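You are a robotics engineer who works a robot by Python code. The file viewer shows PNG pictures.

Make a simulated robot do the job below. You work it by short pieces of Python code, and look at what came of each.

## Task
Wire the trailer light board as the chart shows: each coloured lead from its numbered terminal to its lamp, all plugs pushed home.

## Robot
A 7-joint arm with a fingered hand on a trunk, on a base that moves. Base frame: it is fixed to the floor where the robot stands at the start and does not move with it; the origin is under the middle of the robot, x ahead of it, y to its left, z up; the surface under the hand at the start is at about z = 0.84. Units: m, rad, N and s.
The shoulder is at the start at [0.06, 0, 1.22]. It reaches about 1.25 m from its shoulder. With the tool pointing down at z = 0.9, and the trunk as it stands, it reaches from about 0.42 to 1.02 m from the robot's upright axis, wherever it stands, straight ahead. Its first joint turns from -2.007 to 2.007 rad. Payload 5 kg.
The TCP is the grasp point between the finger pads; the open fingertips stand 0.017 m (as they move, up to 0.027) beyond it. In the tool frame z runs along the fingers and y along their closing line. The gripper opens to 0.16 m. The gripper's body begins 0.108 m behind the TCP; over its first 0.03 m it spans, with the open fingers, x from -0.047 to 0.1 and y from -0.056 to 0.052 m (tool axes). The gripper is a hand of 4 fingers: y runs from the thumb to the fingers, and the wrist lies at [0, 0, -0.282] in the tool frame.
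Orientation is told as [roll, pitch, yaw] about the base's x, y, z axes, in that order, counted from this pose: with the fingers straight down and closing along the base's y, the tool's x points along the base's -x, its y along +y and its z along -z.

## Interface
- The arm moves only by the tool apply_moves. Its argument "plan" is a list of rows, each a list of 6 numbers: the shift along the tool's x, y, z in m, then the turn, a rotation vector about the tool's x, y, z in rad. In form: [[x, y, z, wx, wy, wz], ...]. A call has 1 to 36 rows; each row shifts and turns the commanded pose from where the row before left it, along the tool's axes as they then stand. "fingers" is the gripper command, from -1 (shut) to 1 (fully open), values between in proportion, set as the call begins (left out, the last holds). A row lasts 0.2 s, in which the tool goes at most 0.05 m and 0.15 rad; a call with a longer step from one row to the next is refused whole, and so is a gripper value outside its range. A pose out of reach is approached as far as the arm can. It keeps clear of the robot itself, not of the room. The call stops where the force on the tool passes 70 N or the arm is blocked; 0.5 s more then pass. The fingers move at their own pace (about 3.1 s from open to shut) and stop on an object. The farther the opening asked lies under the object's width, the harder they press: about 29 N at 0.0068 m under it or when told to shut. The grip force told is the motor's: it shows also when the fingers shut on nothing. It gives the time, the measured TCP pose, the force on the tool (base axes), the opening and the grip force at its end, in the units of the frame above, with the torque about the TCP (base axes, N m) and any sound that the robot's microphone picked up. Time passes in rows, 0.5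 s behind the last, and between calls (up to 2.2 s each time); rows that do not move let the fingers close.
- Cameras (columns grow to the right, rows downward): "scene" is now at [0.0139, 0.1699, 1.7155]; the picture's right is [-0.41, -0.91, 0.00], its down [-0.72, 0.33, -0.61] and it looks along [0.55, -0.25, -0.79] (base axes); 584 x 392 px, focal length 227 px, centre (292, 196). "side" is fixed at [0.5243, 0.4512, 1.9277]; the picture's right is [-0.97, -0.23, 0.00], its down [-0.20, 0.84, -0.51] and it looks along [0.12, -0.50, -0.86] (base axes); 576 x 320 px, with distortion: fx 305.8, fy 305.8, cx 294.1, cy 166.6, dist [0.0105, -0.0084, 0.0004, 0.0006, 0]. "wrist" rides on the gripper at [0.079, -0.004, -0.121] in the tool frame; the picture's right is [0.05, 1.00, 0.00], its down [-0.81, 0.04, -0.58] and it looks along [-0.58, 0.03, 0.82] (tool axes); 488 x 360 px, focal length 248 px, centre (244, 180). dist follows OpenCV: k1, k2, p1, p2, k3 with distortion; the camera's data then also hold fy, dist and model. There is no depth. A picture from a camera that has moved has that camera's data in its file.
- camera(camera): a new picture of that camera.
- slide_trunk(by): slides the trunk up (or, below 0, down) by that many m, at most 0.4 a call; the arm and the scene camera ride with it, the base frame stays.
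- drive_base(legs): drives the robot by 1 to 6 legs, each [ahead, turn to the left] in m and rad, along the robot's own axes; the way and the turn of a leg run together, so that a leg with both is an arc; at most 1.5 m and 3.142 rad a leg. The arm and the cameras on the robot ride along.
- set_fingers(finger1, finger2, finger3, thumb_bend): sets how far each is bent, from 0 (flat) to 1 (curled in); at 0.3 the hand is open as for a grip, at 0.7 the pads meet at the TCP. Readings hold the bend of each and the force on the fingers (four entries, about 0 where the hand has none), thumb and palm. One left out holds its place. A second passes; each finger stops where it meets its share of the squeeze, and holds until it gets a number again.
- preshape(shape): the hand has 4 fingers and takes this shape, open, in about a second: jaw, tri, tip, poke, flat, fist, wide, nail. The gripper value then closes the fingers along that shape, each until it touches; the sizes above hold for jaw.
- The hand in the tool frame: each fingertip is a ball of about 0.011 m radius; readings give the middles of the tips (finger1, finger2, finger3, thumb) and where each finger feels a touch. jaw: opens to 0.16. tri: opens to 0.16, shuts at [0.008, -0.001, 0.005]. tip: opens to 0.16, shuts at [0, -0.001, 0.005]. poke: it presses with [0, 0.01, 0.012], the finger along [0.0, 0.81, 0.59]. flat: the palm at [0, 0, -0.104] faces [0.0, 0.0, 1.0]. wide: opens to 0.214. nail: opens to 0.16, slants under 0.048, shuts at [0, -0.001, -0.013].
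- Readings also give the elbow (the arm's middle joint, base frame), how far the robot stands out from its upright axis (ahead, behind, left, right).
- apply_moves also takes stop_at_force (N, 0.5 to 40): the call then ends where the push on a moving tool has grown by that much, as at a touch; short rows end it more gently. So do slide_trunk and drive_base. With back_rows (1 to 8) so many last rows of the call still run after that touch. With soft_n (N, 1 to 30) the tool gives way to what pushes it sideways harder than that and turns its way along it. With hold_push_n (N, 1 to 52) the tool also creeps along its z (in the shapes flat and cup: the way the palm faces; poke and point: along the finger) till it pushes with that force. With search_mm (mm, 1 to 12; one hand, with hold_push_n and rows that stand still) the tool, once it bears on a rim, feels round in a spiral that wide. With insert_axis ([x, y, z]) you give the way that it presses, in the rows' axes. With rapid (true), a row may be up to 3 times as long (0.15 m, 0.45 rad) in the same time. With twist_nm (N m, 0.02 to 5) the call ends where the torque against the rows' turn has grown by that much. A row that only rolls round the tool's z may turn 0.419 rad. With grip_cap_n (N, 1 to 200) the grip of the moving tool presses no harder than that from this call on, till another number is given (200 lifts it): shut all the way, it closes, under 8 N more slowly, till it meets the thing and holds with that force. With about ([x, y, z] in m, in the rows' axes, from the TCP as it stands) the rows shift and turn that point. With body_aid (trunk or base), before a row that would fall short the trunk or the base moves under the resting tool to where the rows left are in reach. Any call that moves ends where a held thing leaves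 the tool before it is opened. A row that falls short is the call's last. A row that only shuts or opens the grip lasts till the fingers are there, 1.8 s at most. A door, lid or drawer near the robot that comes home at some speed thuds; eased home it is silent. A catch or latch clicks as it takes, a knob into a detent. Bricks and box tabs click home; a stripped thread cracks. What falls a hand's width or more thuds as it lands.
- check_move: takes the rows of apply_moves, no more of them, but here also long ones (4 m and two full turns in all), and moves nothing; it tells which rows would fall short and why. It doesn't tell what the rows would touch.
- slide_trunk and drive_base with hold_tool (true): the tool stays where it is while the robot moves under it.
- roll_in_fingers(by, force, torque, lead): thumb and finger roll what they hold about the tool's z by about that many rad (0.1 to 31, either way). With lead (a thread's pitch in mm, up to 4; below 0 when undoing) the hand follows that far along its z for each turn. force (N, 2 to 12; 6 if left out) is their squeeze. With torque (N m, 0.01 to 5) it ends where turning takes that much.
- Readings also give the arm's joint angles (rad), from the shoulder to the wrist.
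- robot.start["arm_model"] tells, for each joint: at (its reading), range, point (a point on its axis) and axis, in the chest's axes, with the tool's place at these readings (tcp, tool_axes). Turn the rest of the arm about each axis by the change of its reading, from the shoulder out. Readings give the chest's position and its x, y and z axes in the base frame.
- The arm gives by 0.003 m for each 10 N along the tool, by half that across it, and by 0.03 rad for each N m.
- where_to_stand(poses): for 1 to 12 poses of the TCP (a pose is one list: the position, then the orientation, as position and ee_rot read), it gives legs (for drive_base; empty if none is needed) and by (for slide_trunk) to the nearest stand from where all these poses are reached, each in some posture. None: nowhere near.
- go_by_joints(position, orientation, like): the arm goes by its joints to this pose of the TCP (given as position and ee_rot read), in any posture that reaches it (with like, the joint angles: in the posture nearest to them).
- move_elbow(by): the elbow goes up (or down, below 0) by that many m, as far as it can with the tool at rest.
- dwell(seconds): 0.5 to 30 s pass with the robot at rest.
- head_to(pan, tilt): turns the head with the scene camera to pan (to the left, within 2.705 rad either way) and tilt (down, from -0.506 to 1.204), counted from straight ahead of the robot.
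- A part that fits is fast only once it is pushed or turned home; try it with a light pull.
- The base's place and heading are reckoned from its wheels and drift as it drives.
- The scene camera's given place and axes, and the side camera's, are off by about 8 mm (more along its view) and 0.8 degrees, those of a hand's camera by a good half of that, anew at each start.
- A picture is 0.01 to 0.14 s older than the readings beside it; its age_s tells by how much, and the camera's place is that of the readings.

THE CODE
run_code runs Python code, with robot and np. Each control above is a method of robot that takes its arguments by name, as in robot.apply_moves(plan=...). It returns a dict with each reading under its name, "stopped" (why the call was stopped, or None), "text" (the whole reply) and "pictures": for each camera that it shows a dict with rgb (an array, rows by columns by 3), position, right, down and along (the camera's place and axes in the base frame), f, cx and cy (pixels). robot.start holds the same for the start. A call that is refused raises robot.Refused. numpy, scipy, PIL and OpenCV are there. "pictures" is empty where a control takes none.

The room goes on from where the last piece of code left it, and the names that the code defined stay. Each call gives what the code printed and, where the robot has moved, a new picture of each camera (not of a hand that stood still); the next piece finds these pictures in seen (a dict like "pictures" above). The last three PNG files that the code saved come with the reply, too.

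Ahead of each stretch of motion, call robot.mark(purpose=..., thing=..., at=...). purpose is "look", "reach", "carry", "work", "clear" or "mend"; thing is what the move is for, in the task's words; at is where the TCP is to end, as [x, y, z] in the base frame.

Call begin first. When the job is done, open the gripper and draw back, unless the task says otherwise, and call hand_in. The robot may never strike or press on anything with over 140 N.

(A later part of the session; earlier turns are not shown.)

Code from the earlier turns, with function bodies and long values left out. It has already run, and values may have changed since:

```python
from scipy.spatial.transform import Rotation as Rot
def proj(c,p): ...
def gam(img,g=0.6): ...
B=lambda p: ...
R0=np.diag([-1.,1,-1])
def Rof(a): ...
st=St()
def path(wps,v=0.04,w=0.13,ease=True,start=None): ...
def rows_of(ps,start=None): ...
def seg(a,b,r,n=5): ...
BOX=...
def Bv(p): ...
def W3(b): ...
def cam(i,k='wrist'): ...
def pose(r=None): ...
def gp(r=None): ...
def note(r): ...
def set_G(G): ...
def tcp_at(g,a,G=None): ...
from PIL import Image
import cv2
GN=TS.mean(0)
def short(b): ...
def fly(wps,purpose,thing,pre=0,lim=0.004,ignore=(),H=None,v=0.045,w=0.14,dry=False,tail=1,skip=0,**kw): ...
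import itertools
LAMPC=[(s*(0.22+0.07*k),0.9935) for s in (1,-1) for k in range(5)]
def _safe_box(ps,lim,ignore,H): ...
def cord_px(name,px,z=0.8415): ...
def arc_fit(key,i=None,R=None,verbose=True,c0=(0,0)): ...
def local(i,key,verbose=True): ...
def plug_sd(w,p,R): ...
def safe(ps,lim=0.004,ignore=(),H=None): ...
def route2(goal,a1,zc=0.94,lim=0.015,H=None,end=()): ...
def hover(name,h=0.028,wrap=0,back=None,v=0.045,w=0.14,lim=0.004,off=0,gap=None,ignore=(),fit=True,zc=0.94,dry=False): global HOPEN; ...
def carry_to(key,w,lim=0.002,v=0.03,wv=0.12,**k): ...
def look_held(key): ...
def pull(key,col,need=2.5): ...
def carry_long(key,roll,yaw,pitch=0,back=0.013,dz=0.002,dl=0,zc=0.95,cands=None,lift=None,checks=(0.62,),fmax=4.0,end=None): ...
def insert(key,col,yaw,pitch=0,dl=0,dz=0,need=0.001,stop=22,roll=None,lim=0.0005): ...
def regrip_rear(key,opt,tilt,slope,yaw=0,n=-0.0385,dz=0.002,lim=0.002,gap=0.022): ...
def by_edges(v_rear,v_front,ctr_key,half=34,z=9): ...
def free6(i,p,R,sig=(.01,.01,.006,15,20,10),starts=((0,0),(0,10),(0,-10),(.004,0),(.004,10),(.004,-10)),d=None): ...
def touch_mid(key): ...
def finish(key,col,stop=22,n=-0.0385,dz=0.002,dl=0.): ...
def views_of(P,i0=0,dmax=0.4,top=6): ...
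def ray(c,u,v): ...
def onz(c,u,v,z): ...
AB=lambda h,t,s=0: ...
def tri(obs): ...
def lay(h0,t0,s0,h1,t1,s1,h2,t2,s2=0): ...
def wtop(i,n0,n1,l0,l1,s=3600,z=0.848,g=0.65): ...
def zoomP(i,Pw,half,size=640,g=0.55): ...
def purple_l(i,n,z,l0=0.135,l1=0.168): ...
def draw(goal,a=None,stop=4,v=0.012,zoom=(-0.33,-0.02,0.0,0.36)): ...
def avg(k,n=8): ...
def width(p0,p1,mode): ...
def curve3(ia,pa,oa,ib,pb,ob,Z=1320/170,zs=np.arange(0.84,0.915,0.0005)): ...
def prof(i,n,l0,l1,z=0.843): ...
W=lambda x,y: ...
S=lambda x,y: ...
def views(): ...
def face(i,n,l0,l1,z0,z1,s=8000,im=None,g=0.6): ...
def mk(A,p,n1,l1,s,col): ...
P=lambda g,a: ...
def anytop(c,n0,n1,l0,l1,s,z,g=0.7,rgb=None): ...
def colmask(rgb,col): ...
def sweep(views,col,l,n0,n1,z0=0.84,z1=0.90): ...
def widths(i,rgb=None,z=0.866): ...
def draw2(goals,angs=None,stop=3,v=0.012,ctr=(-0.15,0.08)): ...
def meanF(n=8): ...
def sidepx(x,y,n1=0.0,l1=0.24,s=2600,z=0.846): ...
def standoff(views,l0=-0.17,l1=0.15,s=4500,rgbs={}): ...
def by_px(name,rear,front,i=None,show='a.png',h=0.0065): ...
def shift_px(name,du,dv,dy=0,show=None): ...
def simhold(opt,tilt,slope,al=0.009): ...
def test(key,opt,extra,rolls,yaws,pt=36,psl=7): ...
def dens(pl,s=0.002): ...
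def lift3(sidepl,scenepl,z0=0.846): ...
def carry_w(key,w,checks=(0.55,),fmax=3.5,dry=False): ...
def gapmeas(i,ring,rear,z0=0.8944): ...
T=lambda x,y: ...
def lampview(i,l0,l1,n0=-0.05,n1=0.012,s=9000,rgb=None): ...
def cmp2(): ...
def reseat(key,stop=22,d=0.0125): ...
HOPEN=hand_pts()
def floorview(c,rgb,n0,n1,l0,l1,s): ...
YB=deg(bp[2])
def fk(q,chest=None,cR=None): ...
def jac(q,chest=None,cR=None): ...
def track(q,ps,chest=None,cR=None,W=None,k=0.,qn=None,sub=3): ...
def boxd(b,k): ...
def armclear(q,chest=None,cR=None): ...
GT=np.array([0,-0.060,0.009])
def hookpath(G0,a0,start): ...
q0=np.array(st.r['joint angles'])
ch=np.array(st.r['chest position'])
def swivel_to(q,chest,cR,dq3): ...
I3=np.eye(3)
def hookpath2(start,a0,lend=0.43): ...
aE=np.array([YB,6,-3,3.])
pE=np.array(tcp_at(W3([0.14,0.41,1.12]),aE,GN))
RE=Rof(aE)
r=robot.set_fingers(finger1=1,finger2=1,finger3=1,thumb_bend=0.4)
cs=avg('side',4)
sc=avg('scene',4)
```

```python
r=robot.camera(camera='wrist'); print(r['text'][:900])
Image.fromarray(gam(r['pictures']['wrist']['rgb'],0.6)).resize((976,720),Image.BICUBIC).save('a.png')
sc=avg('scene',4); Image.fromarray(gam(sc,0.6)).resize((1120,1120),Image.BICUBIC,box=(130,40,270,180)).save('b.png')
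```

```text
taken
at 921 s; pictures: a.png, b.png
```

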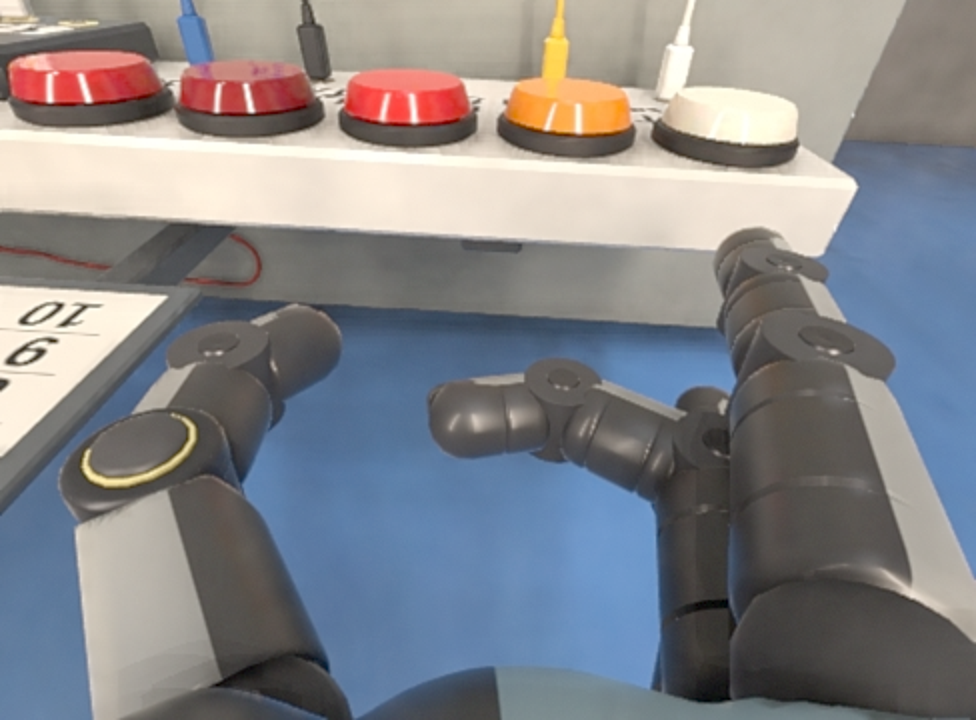

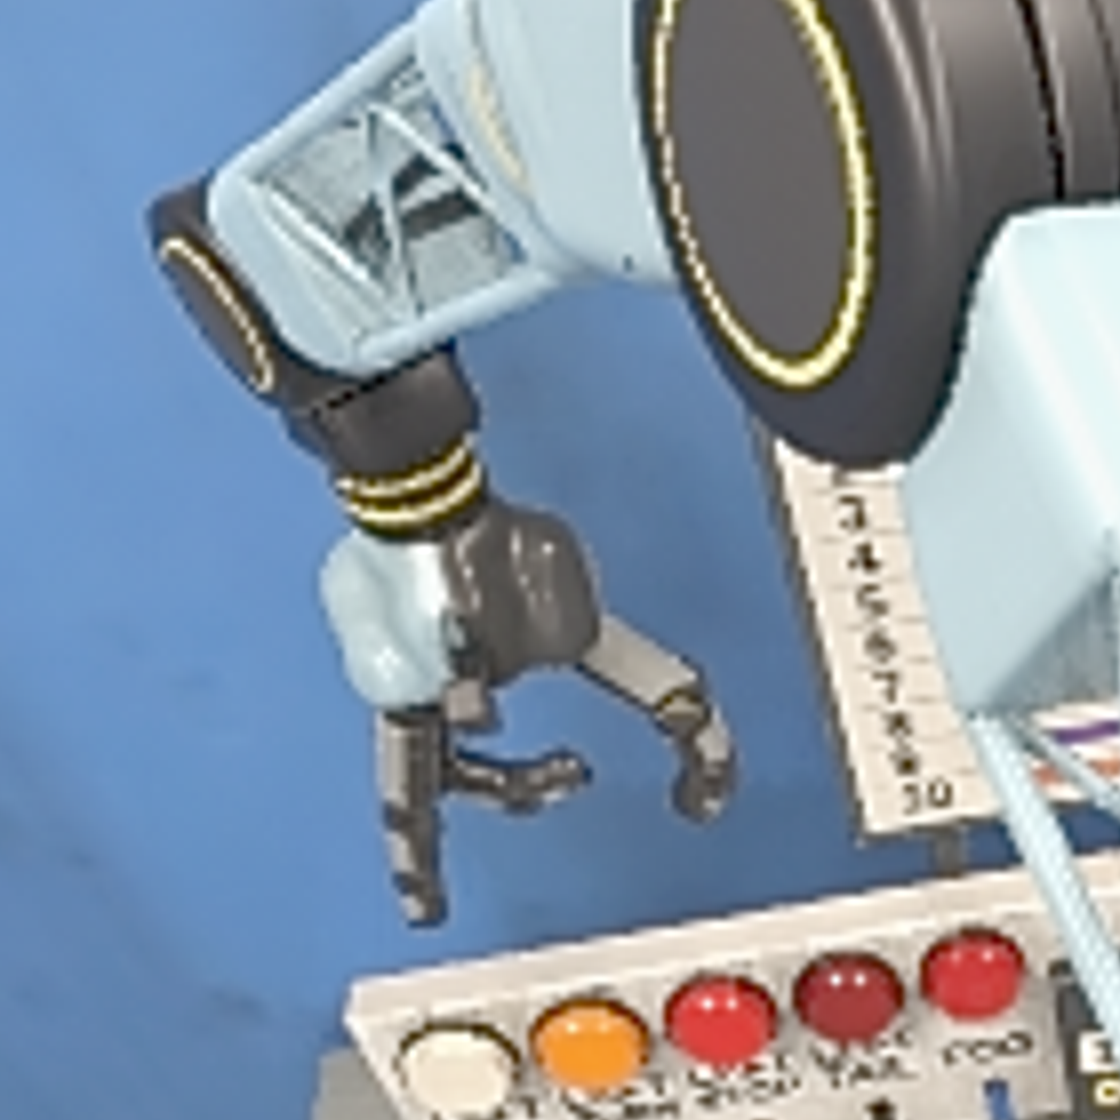

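```python
q0=np.array(st.r['joint angles']); ch=np.array(st.r['chest position'])
def hhook(thumb=(0,-0.060,0.001),mid=False):
    H={}
    for n,x in (('f1',0.03),('f2',0.),('f3',-0.03)):
        if mid and n!='f2': H[n]=seg([x,0.04,-0.105],[x,0.06,-0.05],0.012)+seg([x,0.06,-0.05],[x,0.06,0.016],0.011)+seg([x,0.06,0.016],[x,0.0,0.008],0.011)
        else: H[n]=seg([x,0.04,-0.105],[x,0.056,-0.052],0.012)+seg([x,0.056,-0.052],[x,0.016,-0.032],0.011)+seg([x,0.016,-0.032],[x,-0.012,-0.036],0.011)
    t=np.array(thumb); dip=t+[0,-0.018,-0.018]; mcp=np.array([0,-0.088,-0.066])
    H['th']=seg(t,dip,0.012,4); H['th2']=seg(dip,mcp,0.0135)+seg(mcp,[0,-.04,-.11],0.016)
    for k in ('palm','cam','wrist'): H[k]=HOPEN[k]
    H['wrist']=seg([0,0,-.17],[0,0,-.22],0.036,3)
    return {k:np.array(v) for k,v in H.items()}
GT=np.array([0,-0.060,0.001])
for zE,lE,dq in ((1.13,0.43,-0.65),(1.15,0.44,-0.65),(1.15,0.44,-0.8)):
    aE=np.array([YB,5,-8,3.]); pE=W3([0.148,lE,zE]); RE=Rof(aE)
    q=track(q0,[(pE,RE)],sub=10)[-1]; qE=swivel_to(q,ch,I3,dq-q[2]); T_=np.linspace(0,1,21); L=[fk(q0+(qE-q0)*t)[:2] for t in T_]
    print(qE.round(2),short(safe(L,0.04,(),hhook(mid=True))),np.array([B(x[0]) for x in L[::5]]).round(3).tolist(),{k:round(float(min(armclear(q0+(qE-q0)*t)[0][k] for t in T_)),3) for k in ('chart','wall')})
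    Gs,as_=st.G.copy(),st.a.copy(); st.G=GT; st.a=aE
    p1=path([(W3([0.154,0.32,0.95]),np.array([YB,3,-19,3.])),(W3([0.153,0.168,0.868]),np.array([YB,3,-28,3.]))],0.04,0.12,start=(pE,RE)); st.G,st.a=Gs,as_
    Q=track(qE,p1); cl=[armclear(x) for x in Q]; print('    ',{k:round(float(min(c[0][k] for c in cl)),3) for k in cl[0][0]},Q[-1].round(2),Q[:,3].min().round(2),short(safe(p1,0.03,(),hhook())))
```

```text
[-0.42  1.14 -0.65  0.57  0.48  1.47 -1.31] {'th2-chart': -2.5, 'th-chart': 8.4, 'f1-board': 34.5, 'f1-lampsL': 33.4, 'f3-lampsL': 34.7, 'th2-postL': 28.7, 'th-postL': 39.8, 'palm-wall': 37.3, 'f3-wall': 35.6} [[0.036, 0.406, 1.104], [0.079, 0.374, 1.089], [0.115, 0.363, 1.092], [0.14, 0.38, 1.109], [0.148, 0.43, 1.13]] {'chart': 0.045, 'wall': 0.043}
     {'chart': 0.028, 'board': 0.067, 'wall': 0.033, 'lampsL': 0.083, 'postL': 0.05} [-0.41  1.39 -0.75  0.88  0.35  1.1  -1.4 ] 0.58 {'th-lampsL': -21.0, 'f1-lampsL': -39.6, 'f2-lampsL': -38.8, 'f3-lampsL': -37.6, 'th2-lampsL': -39.5, 'palm-lampsL': -46.2, 'cam-board': 6.1, 'cam-lampsL': -35.2, 'palm-wall': 29.7, 'wrist-lampsL': -61.0, 'f1-footL': 11.3, 'f1-postL': 15.0, 'f1-table': 13.4, 'f1-plateL': 1.4, 'f2-table': 14.7, 'f2-footL': 26.9, 'f3-table': 16.1, 'th-table': 16.0, 'th-plateL': 23.4, 'palm-postL': 3.5, 'f2-plateL': 20.3, 'cam-postL': 19.1}
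[-0.4   1.16 -0.65  0.47  0.48  1.54 -1.28] {'th2-chart': -3.1, 'th-chart': 8.4, 'f1-board': 39.4, 'th2-postL': 27.1, 'th-postL': 38.4, 'f3-wall': 30.4, 'palm-wall': 32.0} [[0.036, 0.406, 1.104], [0.085, 0.371, 1.096], [0.124, 0.361, 1.106], [0.148, 0.383, 1.128], [0.148, 0.44, 1.15]] {'chart': 0.044, 'wall': 0.038}
     {'chart': 0.028, 'board': 0.066, 'wall': 0.033, 'lampsL': 0.083, 'postL': 0.05} [-0.41  1.39 -0.75  0.88  0.35  1.1  -1.4 ] 0.49 {'f1-lampsL': -41.5, 'f2-lampsL': -40.6, 'f3-lampsL': -39.0, 'th-lampsL': -24.7, 'th2-lampsL': -43.5, 'palm-lampsL': -45.8, 'cam-board': 6.1, 'cam-lampsL': -37.7, 'palm-wall': 29.8, 'wrist-lampsL': -61.0, 'f1-footL': 12.4, 'f1-postL': 15.0, 'f1-table': 13.4, 'f1-plateL': 1.4, 'f2-table': 14.7, 'f2-footL': 27.5, 'f3-table': 16.1, 'th-table': 16.0, 'th-plateL': 23.4, 'palm-postL': 3.5, 'f2-plateL': 20.3, 'cam-postL': 19.1}
[-0.43  1.18 -0.8   0.47  0.62  1.56 -1.31] {'th2-chart': -10.2, 'th-chart': -0.7, 'f1-board': 36.1, 'f1-lampsL': 36.5, 'f3-lampsL': 38.2, 'th2-postL': 14.6, 'th-postL': 26.0, 'palm-chart': 31.7, 'f3-wall': 26.8, 'palm-wall': 28.3} [[0.036, 0.406, 1.104], [0.086, 0.362, 1.091], [0.126, 0.347, 1.101], [0.15, 0.373, 1.126], [0.148, 0.44, 1.15]] {'chart': 0.034, 'wall': 0.035}
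     {'chart': 0.031, 'board': 0.063, 'wall': 0.034, 'lampsL': 0.078, 'postL': 0.05} [-0.45  1.43 -0.89  0.88  0.51  1.12 -1.46] 0.49 {'f1-lampsL': -41.5, 'f2-lampsL': -40.6, 'f3-lampsL': -39.0, 'th-lampsL': -24.7, 'th2-lampsL': -43.5, 'palm-lampsL': -45.8, 'cam-board': 6.1, 'cam-lampsL': -37.7, 'palm-wall': 29.8, 'wrist-lampsL': -61.0, 'f1-footL': 12.4, 'f1-postL': 15.0, 'f1-table': 13.4, 'f1-plateL': 1.4, 'f2-table': 14.7, 'f2-footL': 27.5, 'f3-table': 16.1, 'th-table': 16.0, 'th-plateL': 23.4, 'palm-postL': 3.5, 'f2-plateL': 20.3, 'cam-postL': 19.1}
at 921 s; pictures: none, as the robot has not moved
```

```python
_old_safe_box=_safe_box
def _safe_box(ps,lim,ignore,H):
    bad={}
    for i,(p,R) in enumerate(ps):
        for n,h in H.items():
            b=Bv(p+h[:,:3]@R.T)
            for k,(lo,hi) in BOX.items():
                if k.startswith('lamps'):
                    C=np.array([c for c in LAMPC if (c[0]>0)==(k=='lampsL')]); rr=np.linalg.norm(b[:,None,1:]-C[None],axis=2).min(1)
                    q=np.c_[np.maximum(-0.021-b[:,0],b[:,0]-0.02),rr-0.031]
                else: q=np.maximum(np.array(lo)-b,b-np.array(hi))
                d=(np.linalg.norm(np.maximum(q,0),axis=1)+np.minimum(q.max(1),0)-h[:,3]).min(); key=f'{n}-{k}'
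                if d<lim and key not in ignore and d<bad.get(key,(9,))[0]: bad[key]=(round(float(d),4),i)
    return bad
wa=avg('wrist',8); c=cam(st.i); print(B(np.array(c['position'])))
Image.fromarray(anytop(c,0.09,0.26,0.0,0.48,3200,0.842,g=0.5,rgb=wa)).save('a.png')
def overlay(i,rgb=None,name='b.png',z=3,keys=('board','chart','postL','footL','plateL','table'),k='wrist',g=0.55):
    c=cam(i,k); im=np.array(Image.fromarray(gam(c['rgb'] if rgb is None else rgb,g)).resize((c['rgb'].shape[1]*z,c['rgb'].shape[0]*z),Image.BICUBIC))
    for key in keys:
        lo,hi=map(np.array,BOX[key])
        for a_ in itertools.product((0,1),repeat=3):
            for ax in range(3):
                if a_[ax]: continue
                p1=np.where(a_,hi,lo).astype(float); p2=p1.copy(); p2[ax]=hi[ax]; T_=np.linspace(0,1,int(abs(p2-p1).max()/0.004)+2)[:,None]; Pw=np.array([W3(x) for x in p1*(1-T_)+p2*T_])
                Pw=Pw[(Pw-np.array(c['position']))@np.array(c['along'])>0.02]
                for u,v in proj(c,Pw).reshape(-1,2): 
                    if abs(u)<2000 and abs(v)<2000: cv2.circle(im,(int((u+.5)*z),int((v+.5)*z)),1,(0,255,0),-1)
    Image.fromarray(im).save(name)
overlay(st.i,wa)
```

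```text
[-0.0623  0.4017  1.2293]
at 921 s; pictures: a.png, b.png
```

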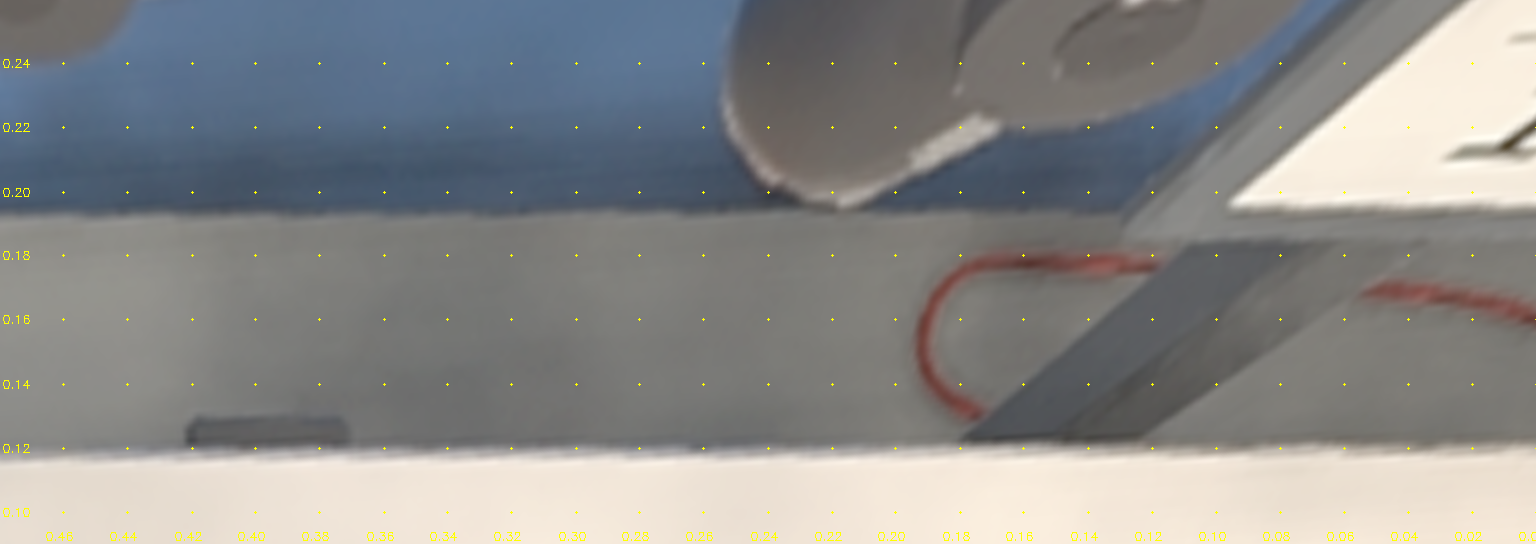

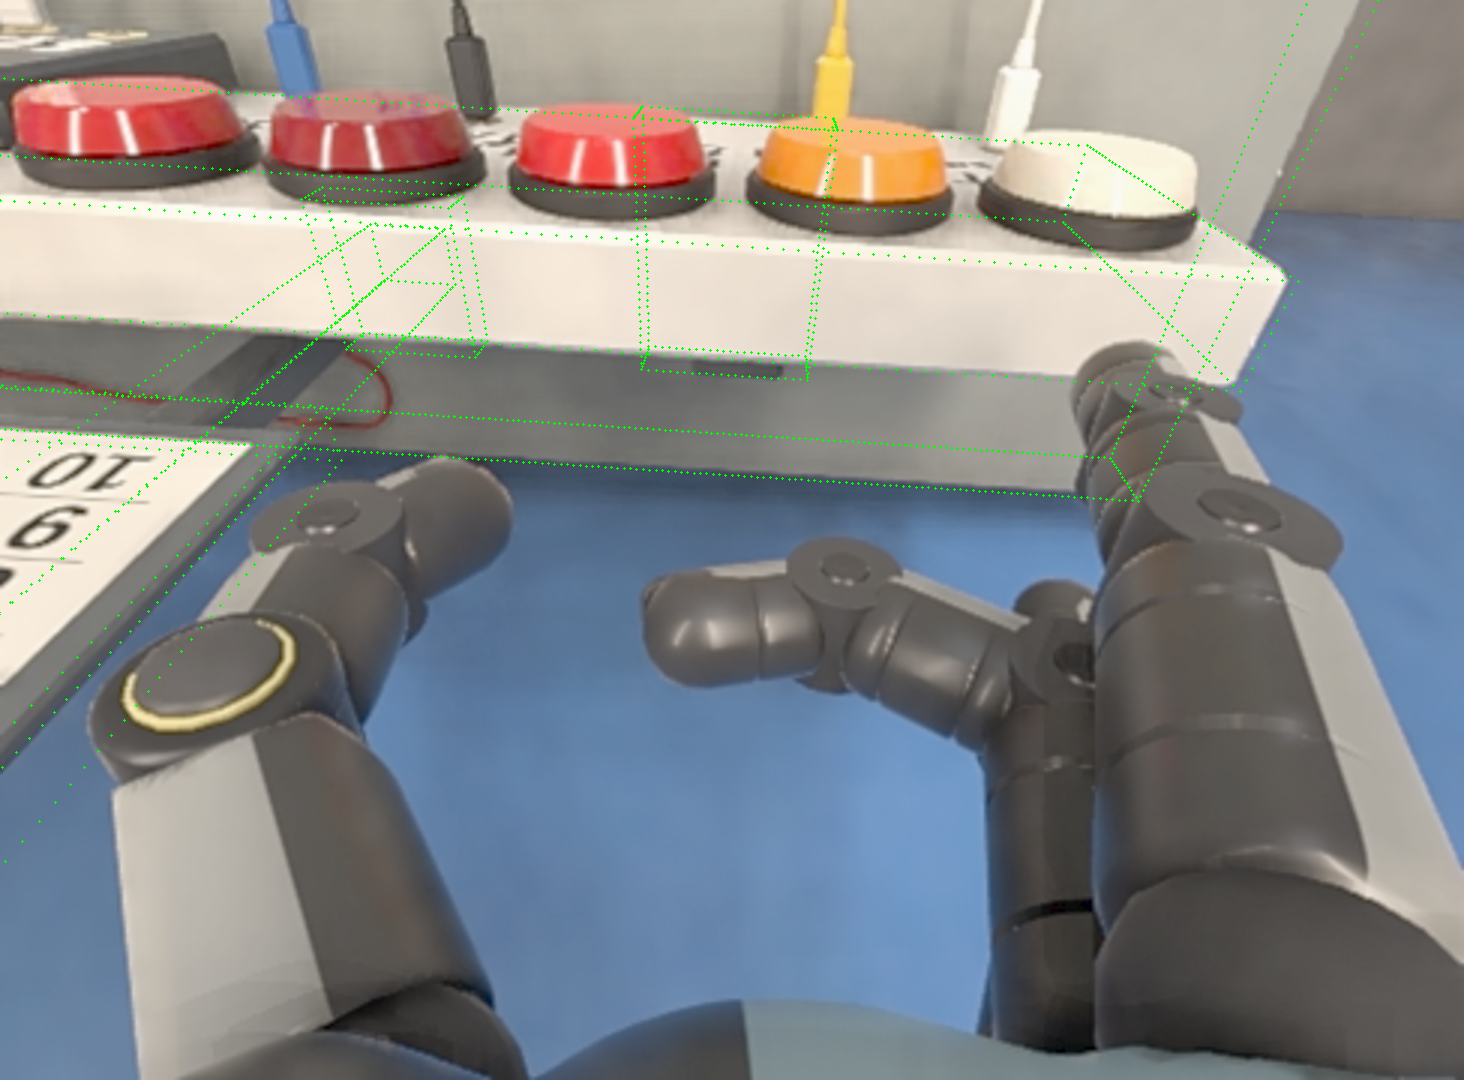

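```python
BOX['postL']=([0.063,0.21,0.82],[0.082,0.233,1.33]); BOX['chart']=([0.052,-0.272,1.035],[0.07,0.272,1.365]); BOX['footL']=([0.0,0.368,0.83],[0.12,0.426,0.86]); BOX['plateL']=([0.03,0.185,0.83],[0.119,0.252,0.852])
res=[]; Hm=hhook(mid=True); T_=np.linspace(0,1,13)
for nE,lE,zE,ro,ti in itertools.product((0.09,0.12),(0.46,0.49),(1.11,1.135),(-2,-8),(5,10)):
    aE=np.array([YB,ti,ro,3.]); pE=W3([nE,lE,zE]); RE=Rof(aE)
    q=track(q0,[(pE,RE)],sub=10)[-1]
    if q[3]<0.55 or np.linalg.norm(fk(q)[0]-pE)>0.002: continue
    qE=swivel_to(q,ch,I3,-0.6-q[2]); L=[fk(q0+(qE-q0)*t)[:2] for t in T_]; b=safe(L,0.06,(),Hm)
    res.append((min([v[0] for v in b.values()]+[0.06]),nE,lE,zE,ro,ti,qE.round(3),short({k:v for k,v in b.items() if v[0]<0.04})))
res.sort(key=lambda x:-x[0])
for x in res[:8]: print(x)
```

```text
(0.0294, 0.09, 0.49, 1.135, -2, 5, array([-0.543,  0.995, -0.6  ,  0.859,  0.495,  1.312, -1.307]), {'f1-board': 29.4, 'f1-lampsL': 38.9, 'th2-chart': 29.7})
(0.029, 0.12, 0.49, 1.135, -2, 10, array([-0.533,  1.011, -0.6  ,  0.833,  0.476,  1.237, -1.303]), {'f1-board': 29.9, 'f1-lampsL': 39.8, 'th2-chart': 29.0})
(0.0271, 0.09, 0.49, 1.135, -8, 5, array([-0.548,  1.038, -0.6  ,  0.77 ,  0.401,  1.385, -1.249]), {'f1-board': 29.4, 'f1-lampsL': 38.9, 'th-chart': 38.1, 'th2-chart': 27.1})
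(0.0264, 0.12, 0.49, 1.135, -8, 10, array([-0.537,  1.054, -0.6  ,  0.741,  0.378,  1.312, -1.247]), {'f1-board': 30.5, 'th-chart': 37.7, 'th2-chart': 26.4})
(0.0262, 0.09, 0.49, 1.135, -2, 10, array([-0.588,  0.939, -0.6  ,  0.984,  0.458,  1.168, -1.313]), {'f1-board': 26.2, 'f1-lampsL': 34.0, 'th2-chart': 35.8})
(0.026, 0.09, 0.46, 1.135, -2, 5, array([-0.533,  0.958, -0.6  ,  0.937,  0.489,  1.277, -1.353]), {'f1-board': 28.3, 'f1-lampsL': 36.1, 'th-chart': 38.0, 'th2-chart': 26.0})
(0.0257, 0.12, 0.46, 1.135, -2, 10, array([-0.523,  0.973, -0.6  ,  0.913,  0.474,  1.2  , -1.35 ]), {'f1-board': 27.7, 'f1-lampsL': 37.3, 'th-chart': 38.1, 'th2-chart': 25.7})
(0.0254, 0.09, 0.46, 1.135, -2, 10, array([-0.575,  0.905, -0.6  ,  1.052,  0.456,  1.135, -1.357]), {'f1-board': 25.4, 'f1-lampsL': 34.5, 'th2-chart': 33.8})
at 921 s; pictures: none, as the robot has not moved
```

```python
aE=np.array([YB,7,-3,3.]); pE=W3([0.10,0.482,1.138]); RE=Rof(aE)
q=track(q0,[(pE,RE)],sub=10)[-1]; qE=swivel_to(q,ch,I3,-0.62-q[2]); L=[fk(q0+(qE-q0)*t)[:2] for t in T_]; print(qE.round(2),short(safe(L,0.04,(),Hm)))
robot.mark(purpose='reach',thing='red lead',at=[float(x) for x in pE])
r=robot.go_by_joints(position=[float(x) for x in pE],orientation=[float(x) for x in Rot.from_matrix(RE@R0.T).as_euler('xyz')],like=[float(x) for x in qE]); st.a=aE; note(r)
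print(r['fingertips'],r['bend'],armclear(np.array(r['joint angles'])))
Image.fromarray(gam(cam(st.i)['rgb'],0.55)).resize((1220,900),Image.BICUBIC).save('a.png')
sc=avg('scene',4); Image.fromarray(gam(sc,0.6)).resize((1120,1120),Image.BICUBIC,box=(110,30,250,170)).save('b.png')
```

```text
[-0.55  0.99 -0.62  0.86  0.48  1.29 -1.31] {'th2-chart': 27.7, 'f1-board': 28.4, 'f1-lampsL': 38.0, 'th-chart': 39.6}
[325] t 924.5 stop None | G [0.935  0.2584 1.1495] B [0.098  0.4788 1.1495] angerr [0.03 0.46 0.01] read-cam [1.  1.9 1.9] F [0.3, 0.2, -0.3] M [0.0, -0.02, 0.01] gap 0.05 gf 0.2 ff [0.0, 0.0, 0.0, 0.0, 0.0, 0.0]
    q [-0.555, 1.0, -0.635, 0.862, 0.499, 1.293, -1.319] elb [0.4463, 0.2106, 1.4575]
[[0.0304, -0.0178, -0.0099], [0.0005, -0.0246, -0.0529], [-0.03, -0.0204, -0.0142], [-0.0004, -0.0741, 0.0043]] [0.82, 1.0, 0.84, 0.42] ({'chart': np.float64(0.14863922887862796), 'board': np.float64(0.3392393023384982), 'wall': np.float64(0.1069350478045951), 'lampsL': np.float64(0.3468632305641794), 'postL': np.float64(0.19660814101022672)}, array([-0.3747,  0.3467,  1.4549]))
at 924 s; pictures: scene, wrist, side, a.png, b.png
```

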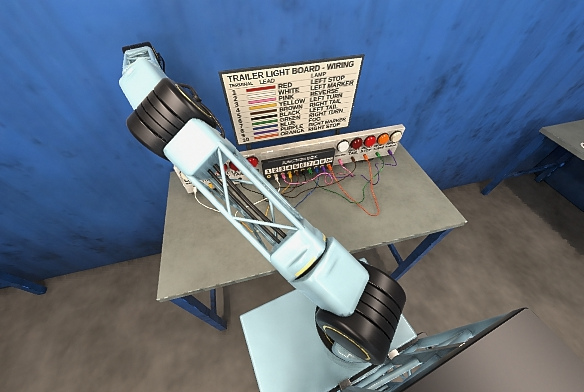

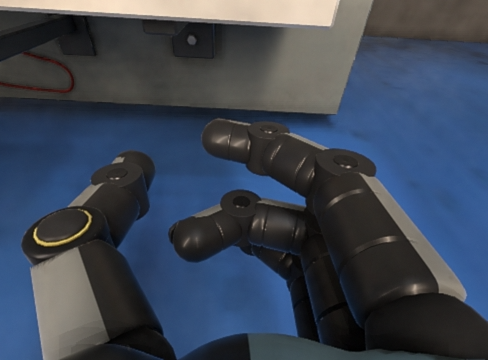

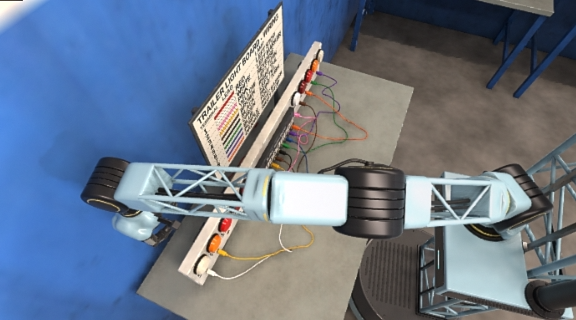

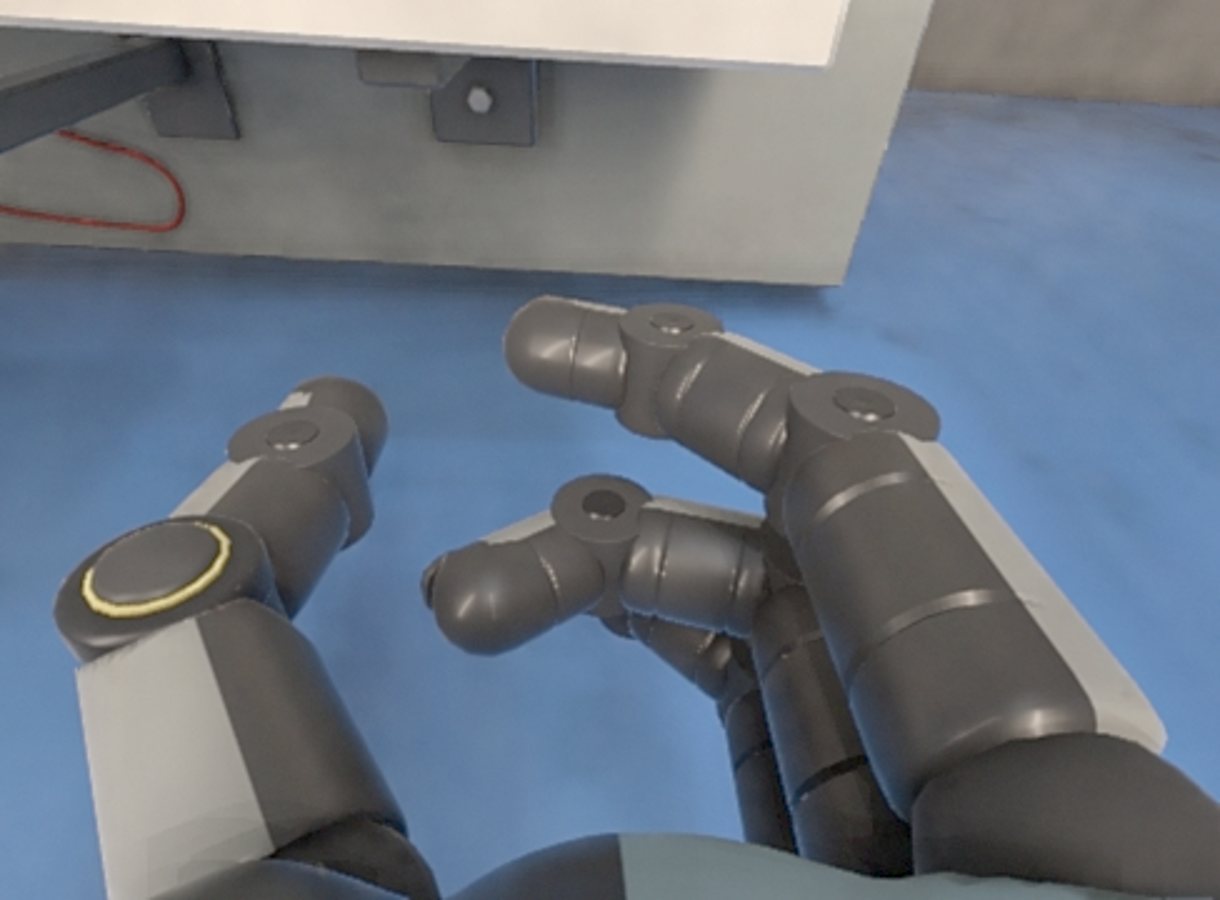

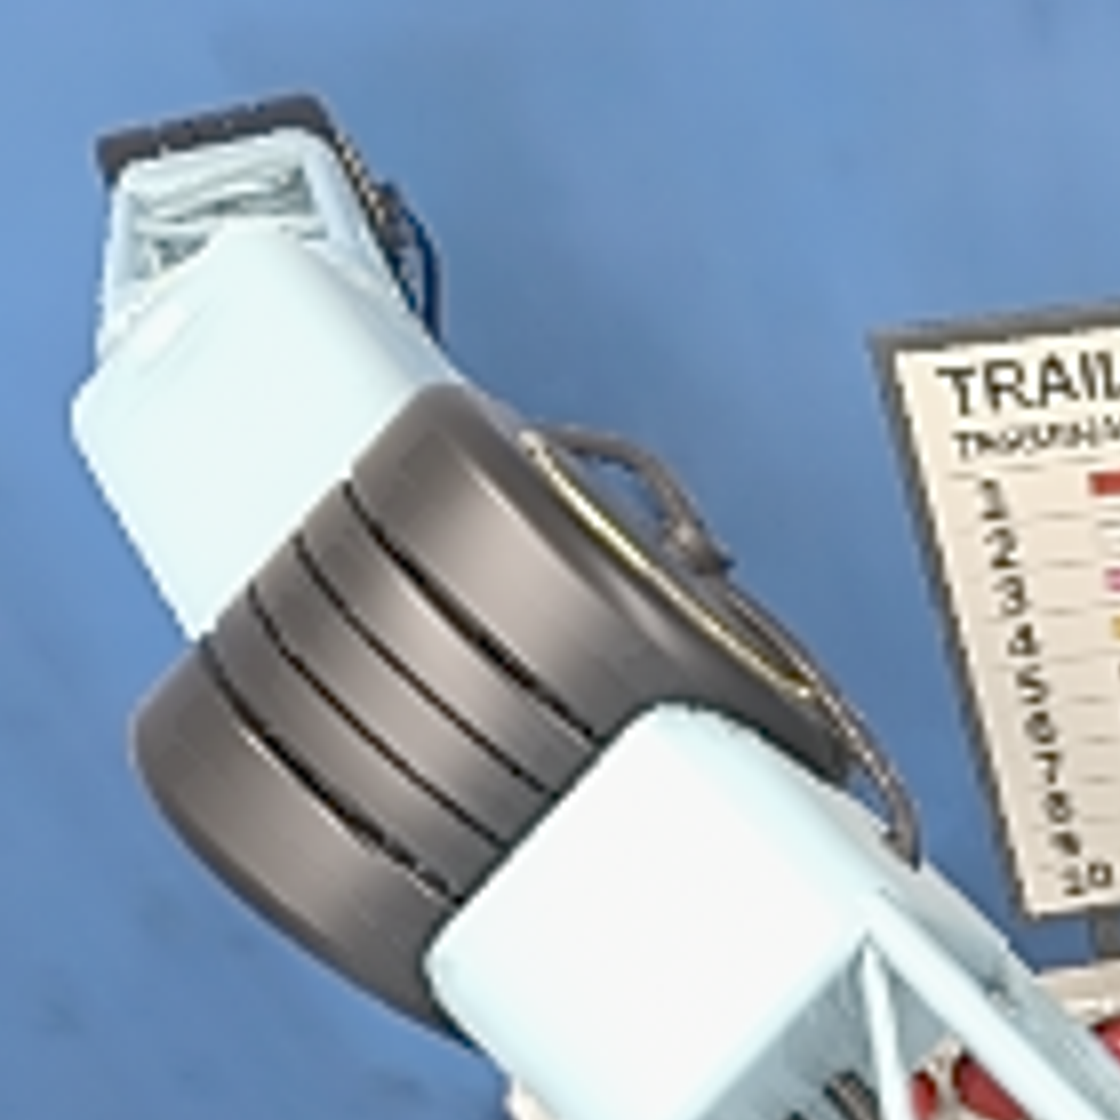

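```python
wa=avg('wrist',8); c=cam(st.i); print(B(np.array(c['position'])))
Image.fromarray(gam(wa,0.45)).resize((1500,720),Image.BICUBIC,box=(0,0,250,120)).save('a.png')
for z in (0.9,0.94,0.97,1.0,1.02):
    print(z,[B(onz(c,u/2.5,v/2.5,z))[:2].round(3).tolist() for u,v in ((360,80),(440,86),(470,60))])
Image.fromarray(anytop(c,0.04,0.22,0.08,0.56,3200,0.842,g=0.45,rgb=wa)).save('b.png')
```

```text
[-0.0044  0.4732  1.2568]
0.9 [[0.069, 0.347], [0.07, 0.387], [0.058, 0.403]]
0.94 [[0.061, 0.361], [0.062, 0.396], [0.051, 0.411]]
0.97 [[0.055, 0.371], [0.055, 0.404], [0.045, 0.417]]
1.0 [[0.049, 0.382], [0.049, 0.411], [0.04, 0.423]]
1.02 [[0.044, 0.389], [0.045, 0.416], [0.037, 0.427]]
at 924 s; pictures: a.png, b.png
```

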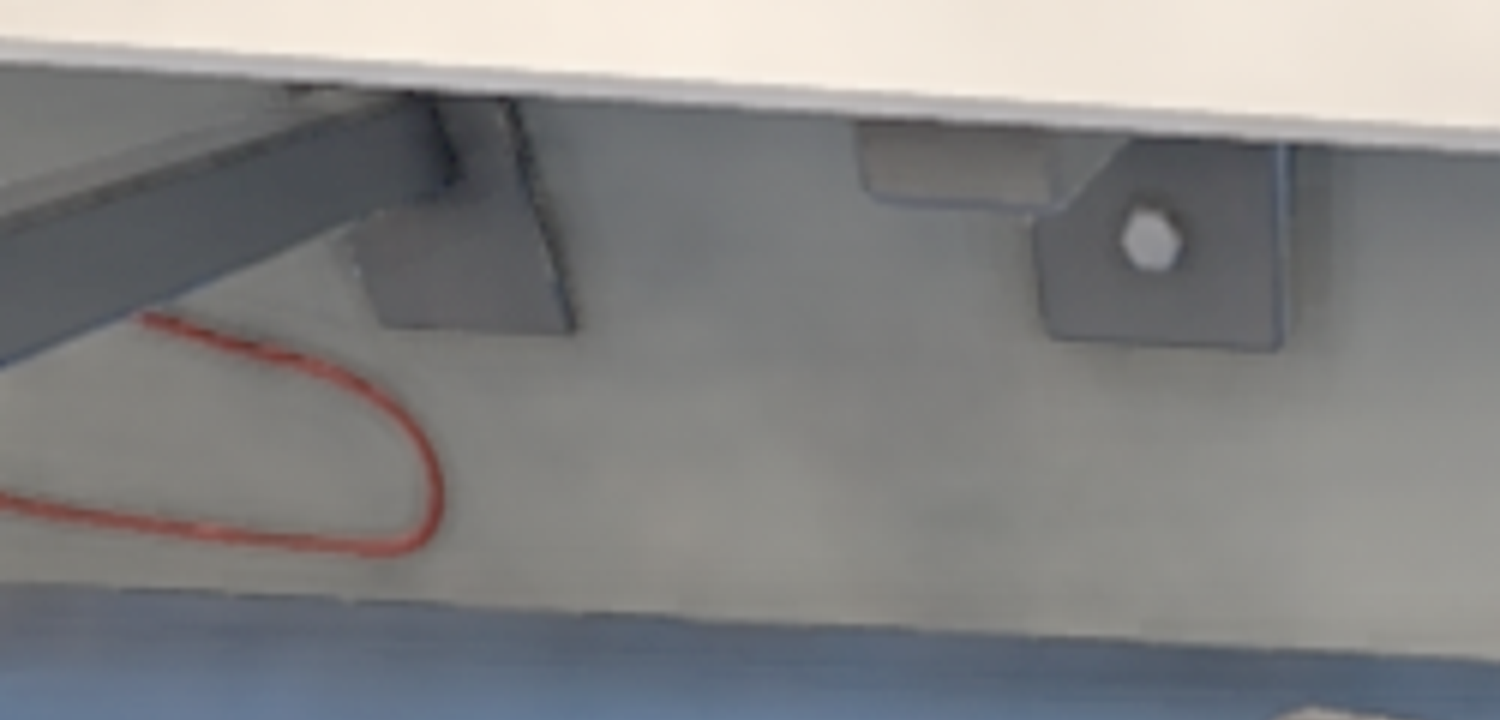

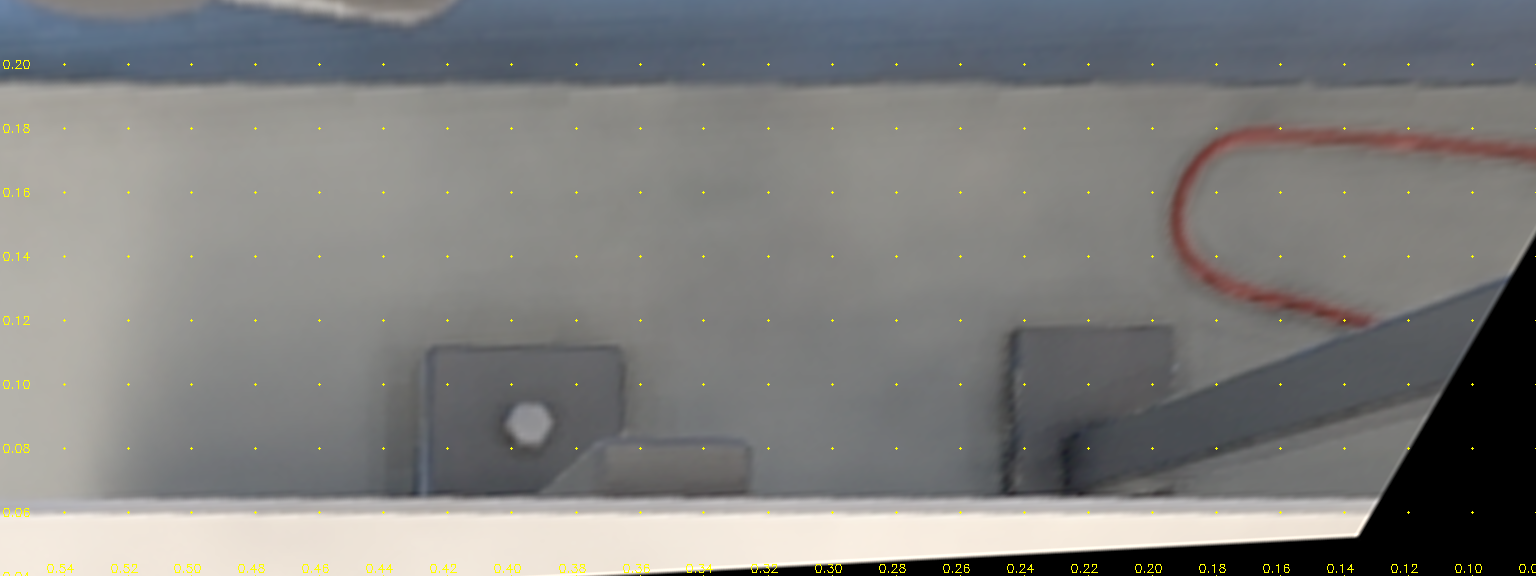

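```python
BOX['footL']=([0.0,0.364,0.83],[0.113,0.428,0.848]); BOX['plateL']=([0.03,0.192,0.83],[0.119,0.246,0.847]); BOX['upL']=([0.03,0.381,0.83],[0.05,0.413,1.006]); BOX['table']=([-0.462,-0.652,0.79],[0.194,0.652,0.84])
def ontool(u,v,x,i=None):
    i=st.i if i is None else i; c=cam(i); p,R=pose(); o=R.T@(np.array(c['position'])-p); d=R.T@ray(c,u,v); return o+d*(x-o[0])/d[0]
print(ontool(602/2.5,505/2.5,0.012).round(3),ontool(790/2.5,545/2.5,0.012).round(3),ontool(670/2.5,322/2.5,0.042).round(3),ontool(865/2.5,403/2.5,0.042).round(3),ontool(292/2.5,435/2.5,0.014).round(3),ontool(155/2.5,570/2.5,0.018).round(3))
def hhook2(t=(0,-0.074,0.0043)):
    H={}
    for n,x in (('f1',0.03),('f2',0.),('f3',-0.03)):
        H[n]=seg([x,0.04,-0.105],[x,0.036,-0.048],0.0125)+seg([x,0.036,-0.048],[x,-0.002,-0.04],0.011)+seg([x,-0.002,-0.04],[x,-0.025,-0.053],0.011)
    t=np.array(t); dip=t+[0,-0.006,-0.025]; mcp=np.array([0,-0.078,-0.066])
    H['th']=seg(t,dip,0.012,4); H['th2']=seg(dip,mcp,0.0135)+seg(mcp,[0,-.04,-.11],0.016)
    H['palm']=HOPEN['palm']; H['cam']=[np.r_[0.086,-0.004,-0.128,0.015],np.r_[0.06,-0.004,-0.135,0.01]]; H['wrist']=seg([0,0,-.17],[0,0,-.22],0.036,3)
    return {k:np.array(v) for k,v in H.items()}
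HH=hhook2(); GT=np.array([0,-0.074,0.0043]); set_G(GT); print(B(gp()),st.a)
W1=[(W3([0.150,0.385,1.10]),np.array([YB,3,-6,3.])),(W3([0.159,0.32,0.99]),np.array([YB,1.5,-15,3.])),(W3([0.159,0.235,0.905]),np.array([YB,1.5,-22,3.])),(W3([0.154,0.168,0.872]),np.array([YB,2,-25,3.]))]
def simul(w,H,q=None,start=None,v=0.035,lim=0.03):
    ps=path(w,v,0.1,start=start); Q=track(np.array(st.r['joint angles']) if q is None else q,ps); cl=[armclear(x) for x in Q]
    print(len(ps),{k:round(float(min(c[0][k] for c in cl)),3) for k in cl[0][0]},Q[-1].round(2),'min q4',Q[:,3].min().round(2)); print('   ',{k:(round(v[0]*1e3),v[1]) for k,v in safe(ps,lim,(),H).items()}); return ps,Q
ps1,Q1=simul(W1,HH)
print(robot.check_move(plan=rows_of(ps1))['text'])
```

```text
[ 0.012 -0.005 -0.039] [ 0.012  0.029 -0.048] [ 0.042  0.006 -0.019] [ 0.042  0.035 -0.047] [ 0.014 -0.071 -0.022] [ 0.018 -0.073 -0.065]
[0.1004 0.4066 1.1326] [-9.8309  7.     -3.      3.    ]
14 {'chart': 0.028, 'board': 0.078, 'wall': 0.019, 'lampsL': 0.094, 'postL': 0.063} [-0.4   1.38 -0.73  0.85  0.38  1.13 -1.41] min q4 0.37
    {'palm-wall': (21, 7), 'f3-wall': (26, 7), 'cam-board': (16, 13), 'cam-upL': (18, 9), 'f1-table': (26, 13), 'th-table': (20, 13), 'palm-postL': (23, 13), 'cam-lampsL': (28, 13), 'f1-postL': (29, 13), 'f1-plateL': (28, 13), 'f2-table': (27, 13), 'f3-table': (28, 13)}
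every row is in reach
fingertips at the last pose, as now bent (base frame): [[0.92, 0.005, 0.865], [0.949, 0.01, 0.908], [0.978, -0.005, 0.873], [0.94, -0.056, 0.874]]
at 924 s; pictures: scene, wrist, side
```

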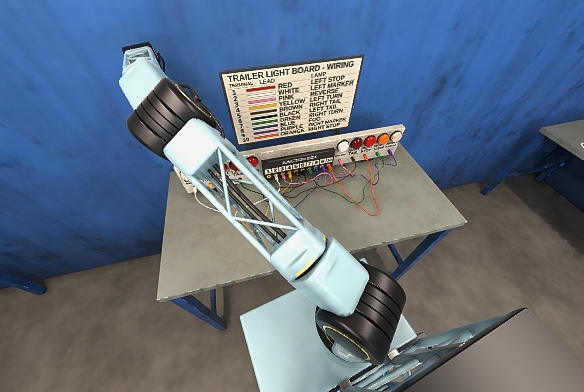

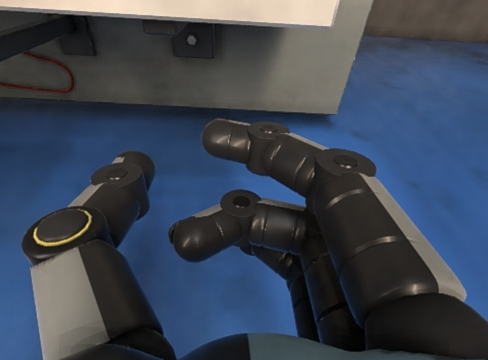

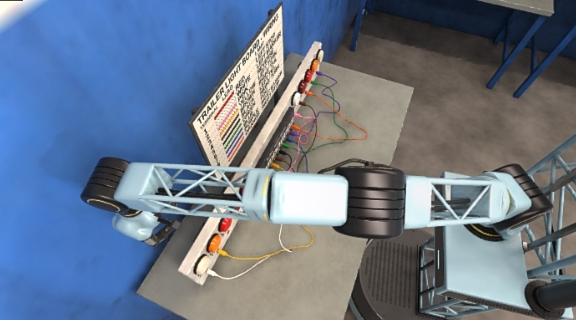

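```python
W1=[(W3([0.140,0.355,1.09]),np.array([YB,3.5,-4,3.])),(W3([0.157,0.30,1.01]),np.array([YB,2,-9,3.])),(W3([0.158,0.255,0.935]),np.array([YB,2,-18,3.]))]
ps1,Q1=simul(W1,HH,v=0.03)
if Q1[:,3].min()>0.5:
    fly(W1,'reach','red lead',H=HH,lim=0.012,v=0.03,w=0.1,tail=2); r=st.r; print(r['fingertips'],r['bend'],armclear(np.array(r['joint angles'])))
    Image.fromarray(gam(cam(st.i)['rgb'],0.55)).resize((1220,900),Image.BICUBIC).save('a.png')
    cs=avg('side',4); Image.fromarray(gam(cs,0.6)).resize((1120,1120),Image.BICUBIC,box=(110,120,270,280)).save('b.png')
```

```text
12 {'chart': 0.067, 'board': 0.144, 'wall': 0.025, 'lampsL': 0.162, 'postL': 0.107} [-0.41  1.32 -0.68  0.73  0.42  1.26 -1.37] min q4 0.7
    {'palm-wall': (23, 8), 'f3-wall': (28, 8), 'cam-board': (23, 11)}
[326] t 927.5 stop None | G [0.9585 0.0288 0.9371] B [0.1604 0.2565 0.9371] angerr [ 0.15 -0.4   0.15] read-cam [0.1 1.4 0.2] F [0.3, -0.8, 0.4] M [0.04, 0.03, 0.01] gap 0.0578 gf 0.1 ff [0.1, 0.0, 0.0, 0.0, 0.0, 0.1]
    q [-0.4, 1.309, -0.656, 0.733, 0.398, 1.244, -1.365] elb [0.523, 0.1662, 1.3111]
    ['mean force: [0.03, -0.21, -0.35]']
[[0.0303, -0.0248, -0.0516], [0.0005, -0.0246, -0.0529], [-0.0301, -0.0252, -0.0532], [0.0006, -0.0641, 0.0012]] [1.0, 1.0, 1.0, 0.37] ({'chart': np.float64(0.06927908383208854), 'board': np.float64(0.14716651888536664), 'wall': np.float64(0.025966353236857434), 'lampsL': np.float64(0.16572205328781536), 'postL': np.float64(0.10963210122052652)}, array([-0.2926,  0.3172,  1.3108]))
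at 927 s; pictures: scene, wrist, side, a.png, b.png
```

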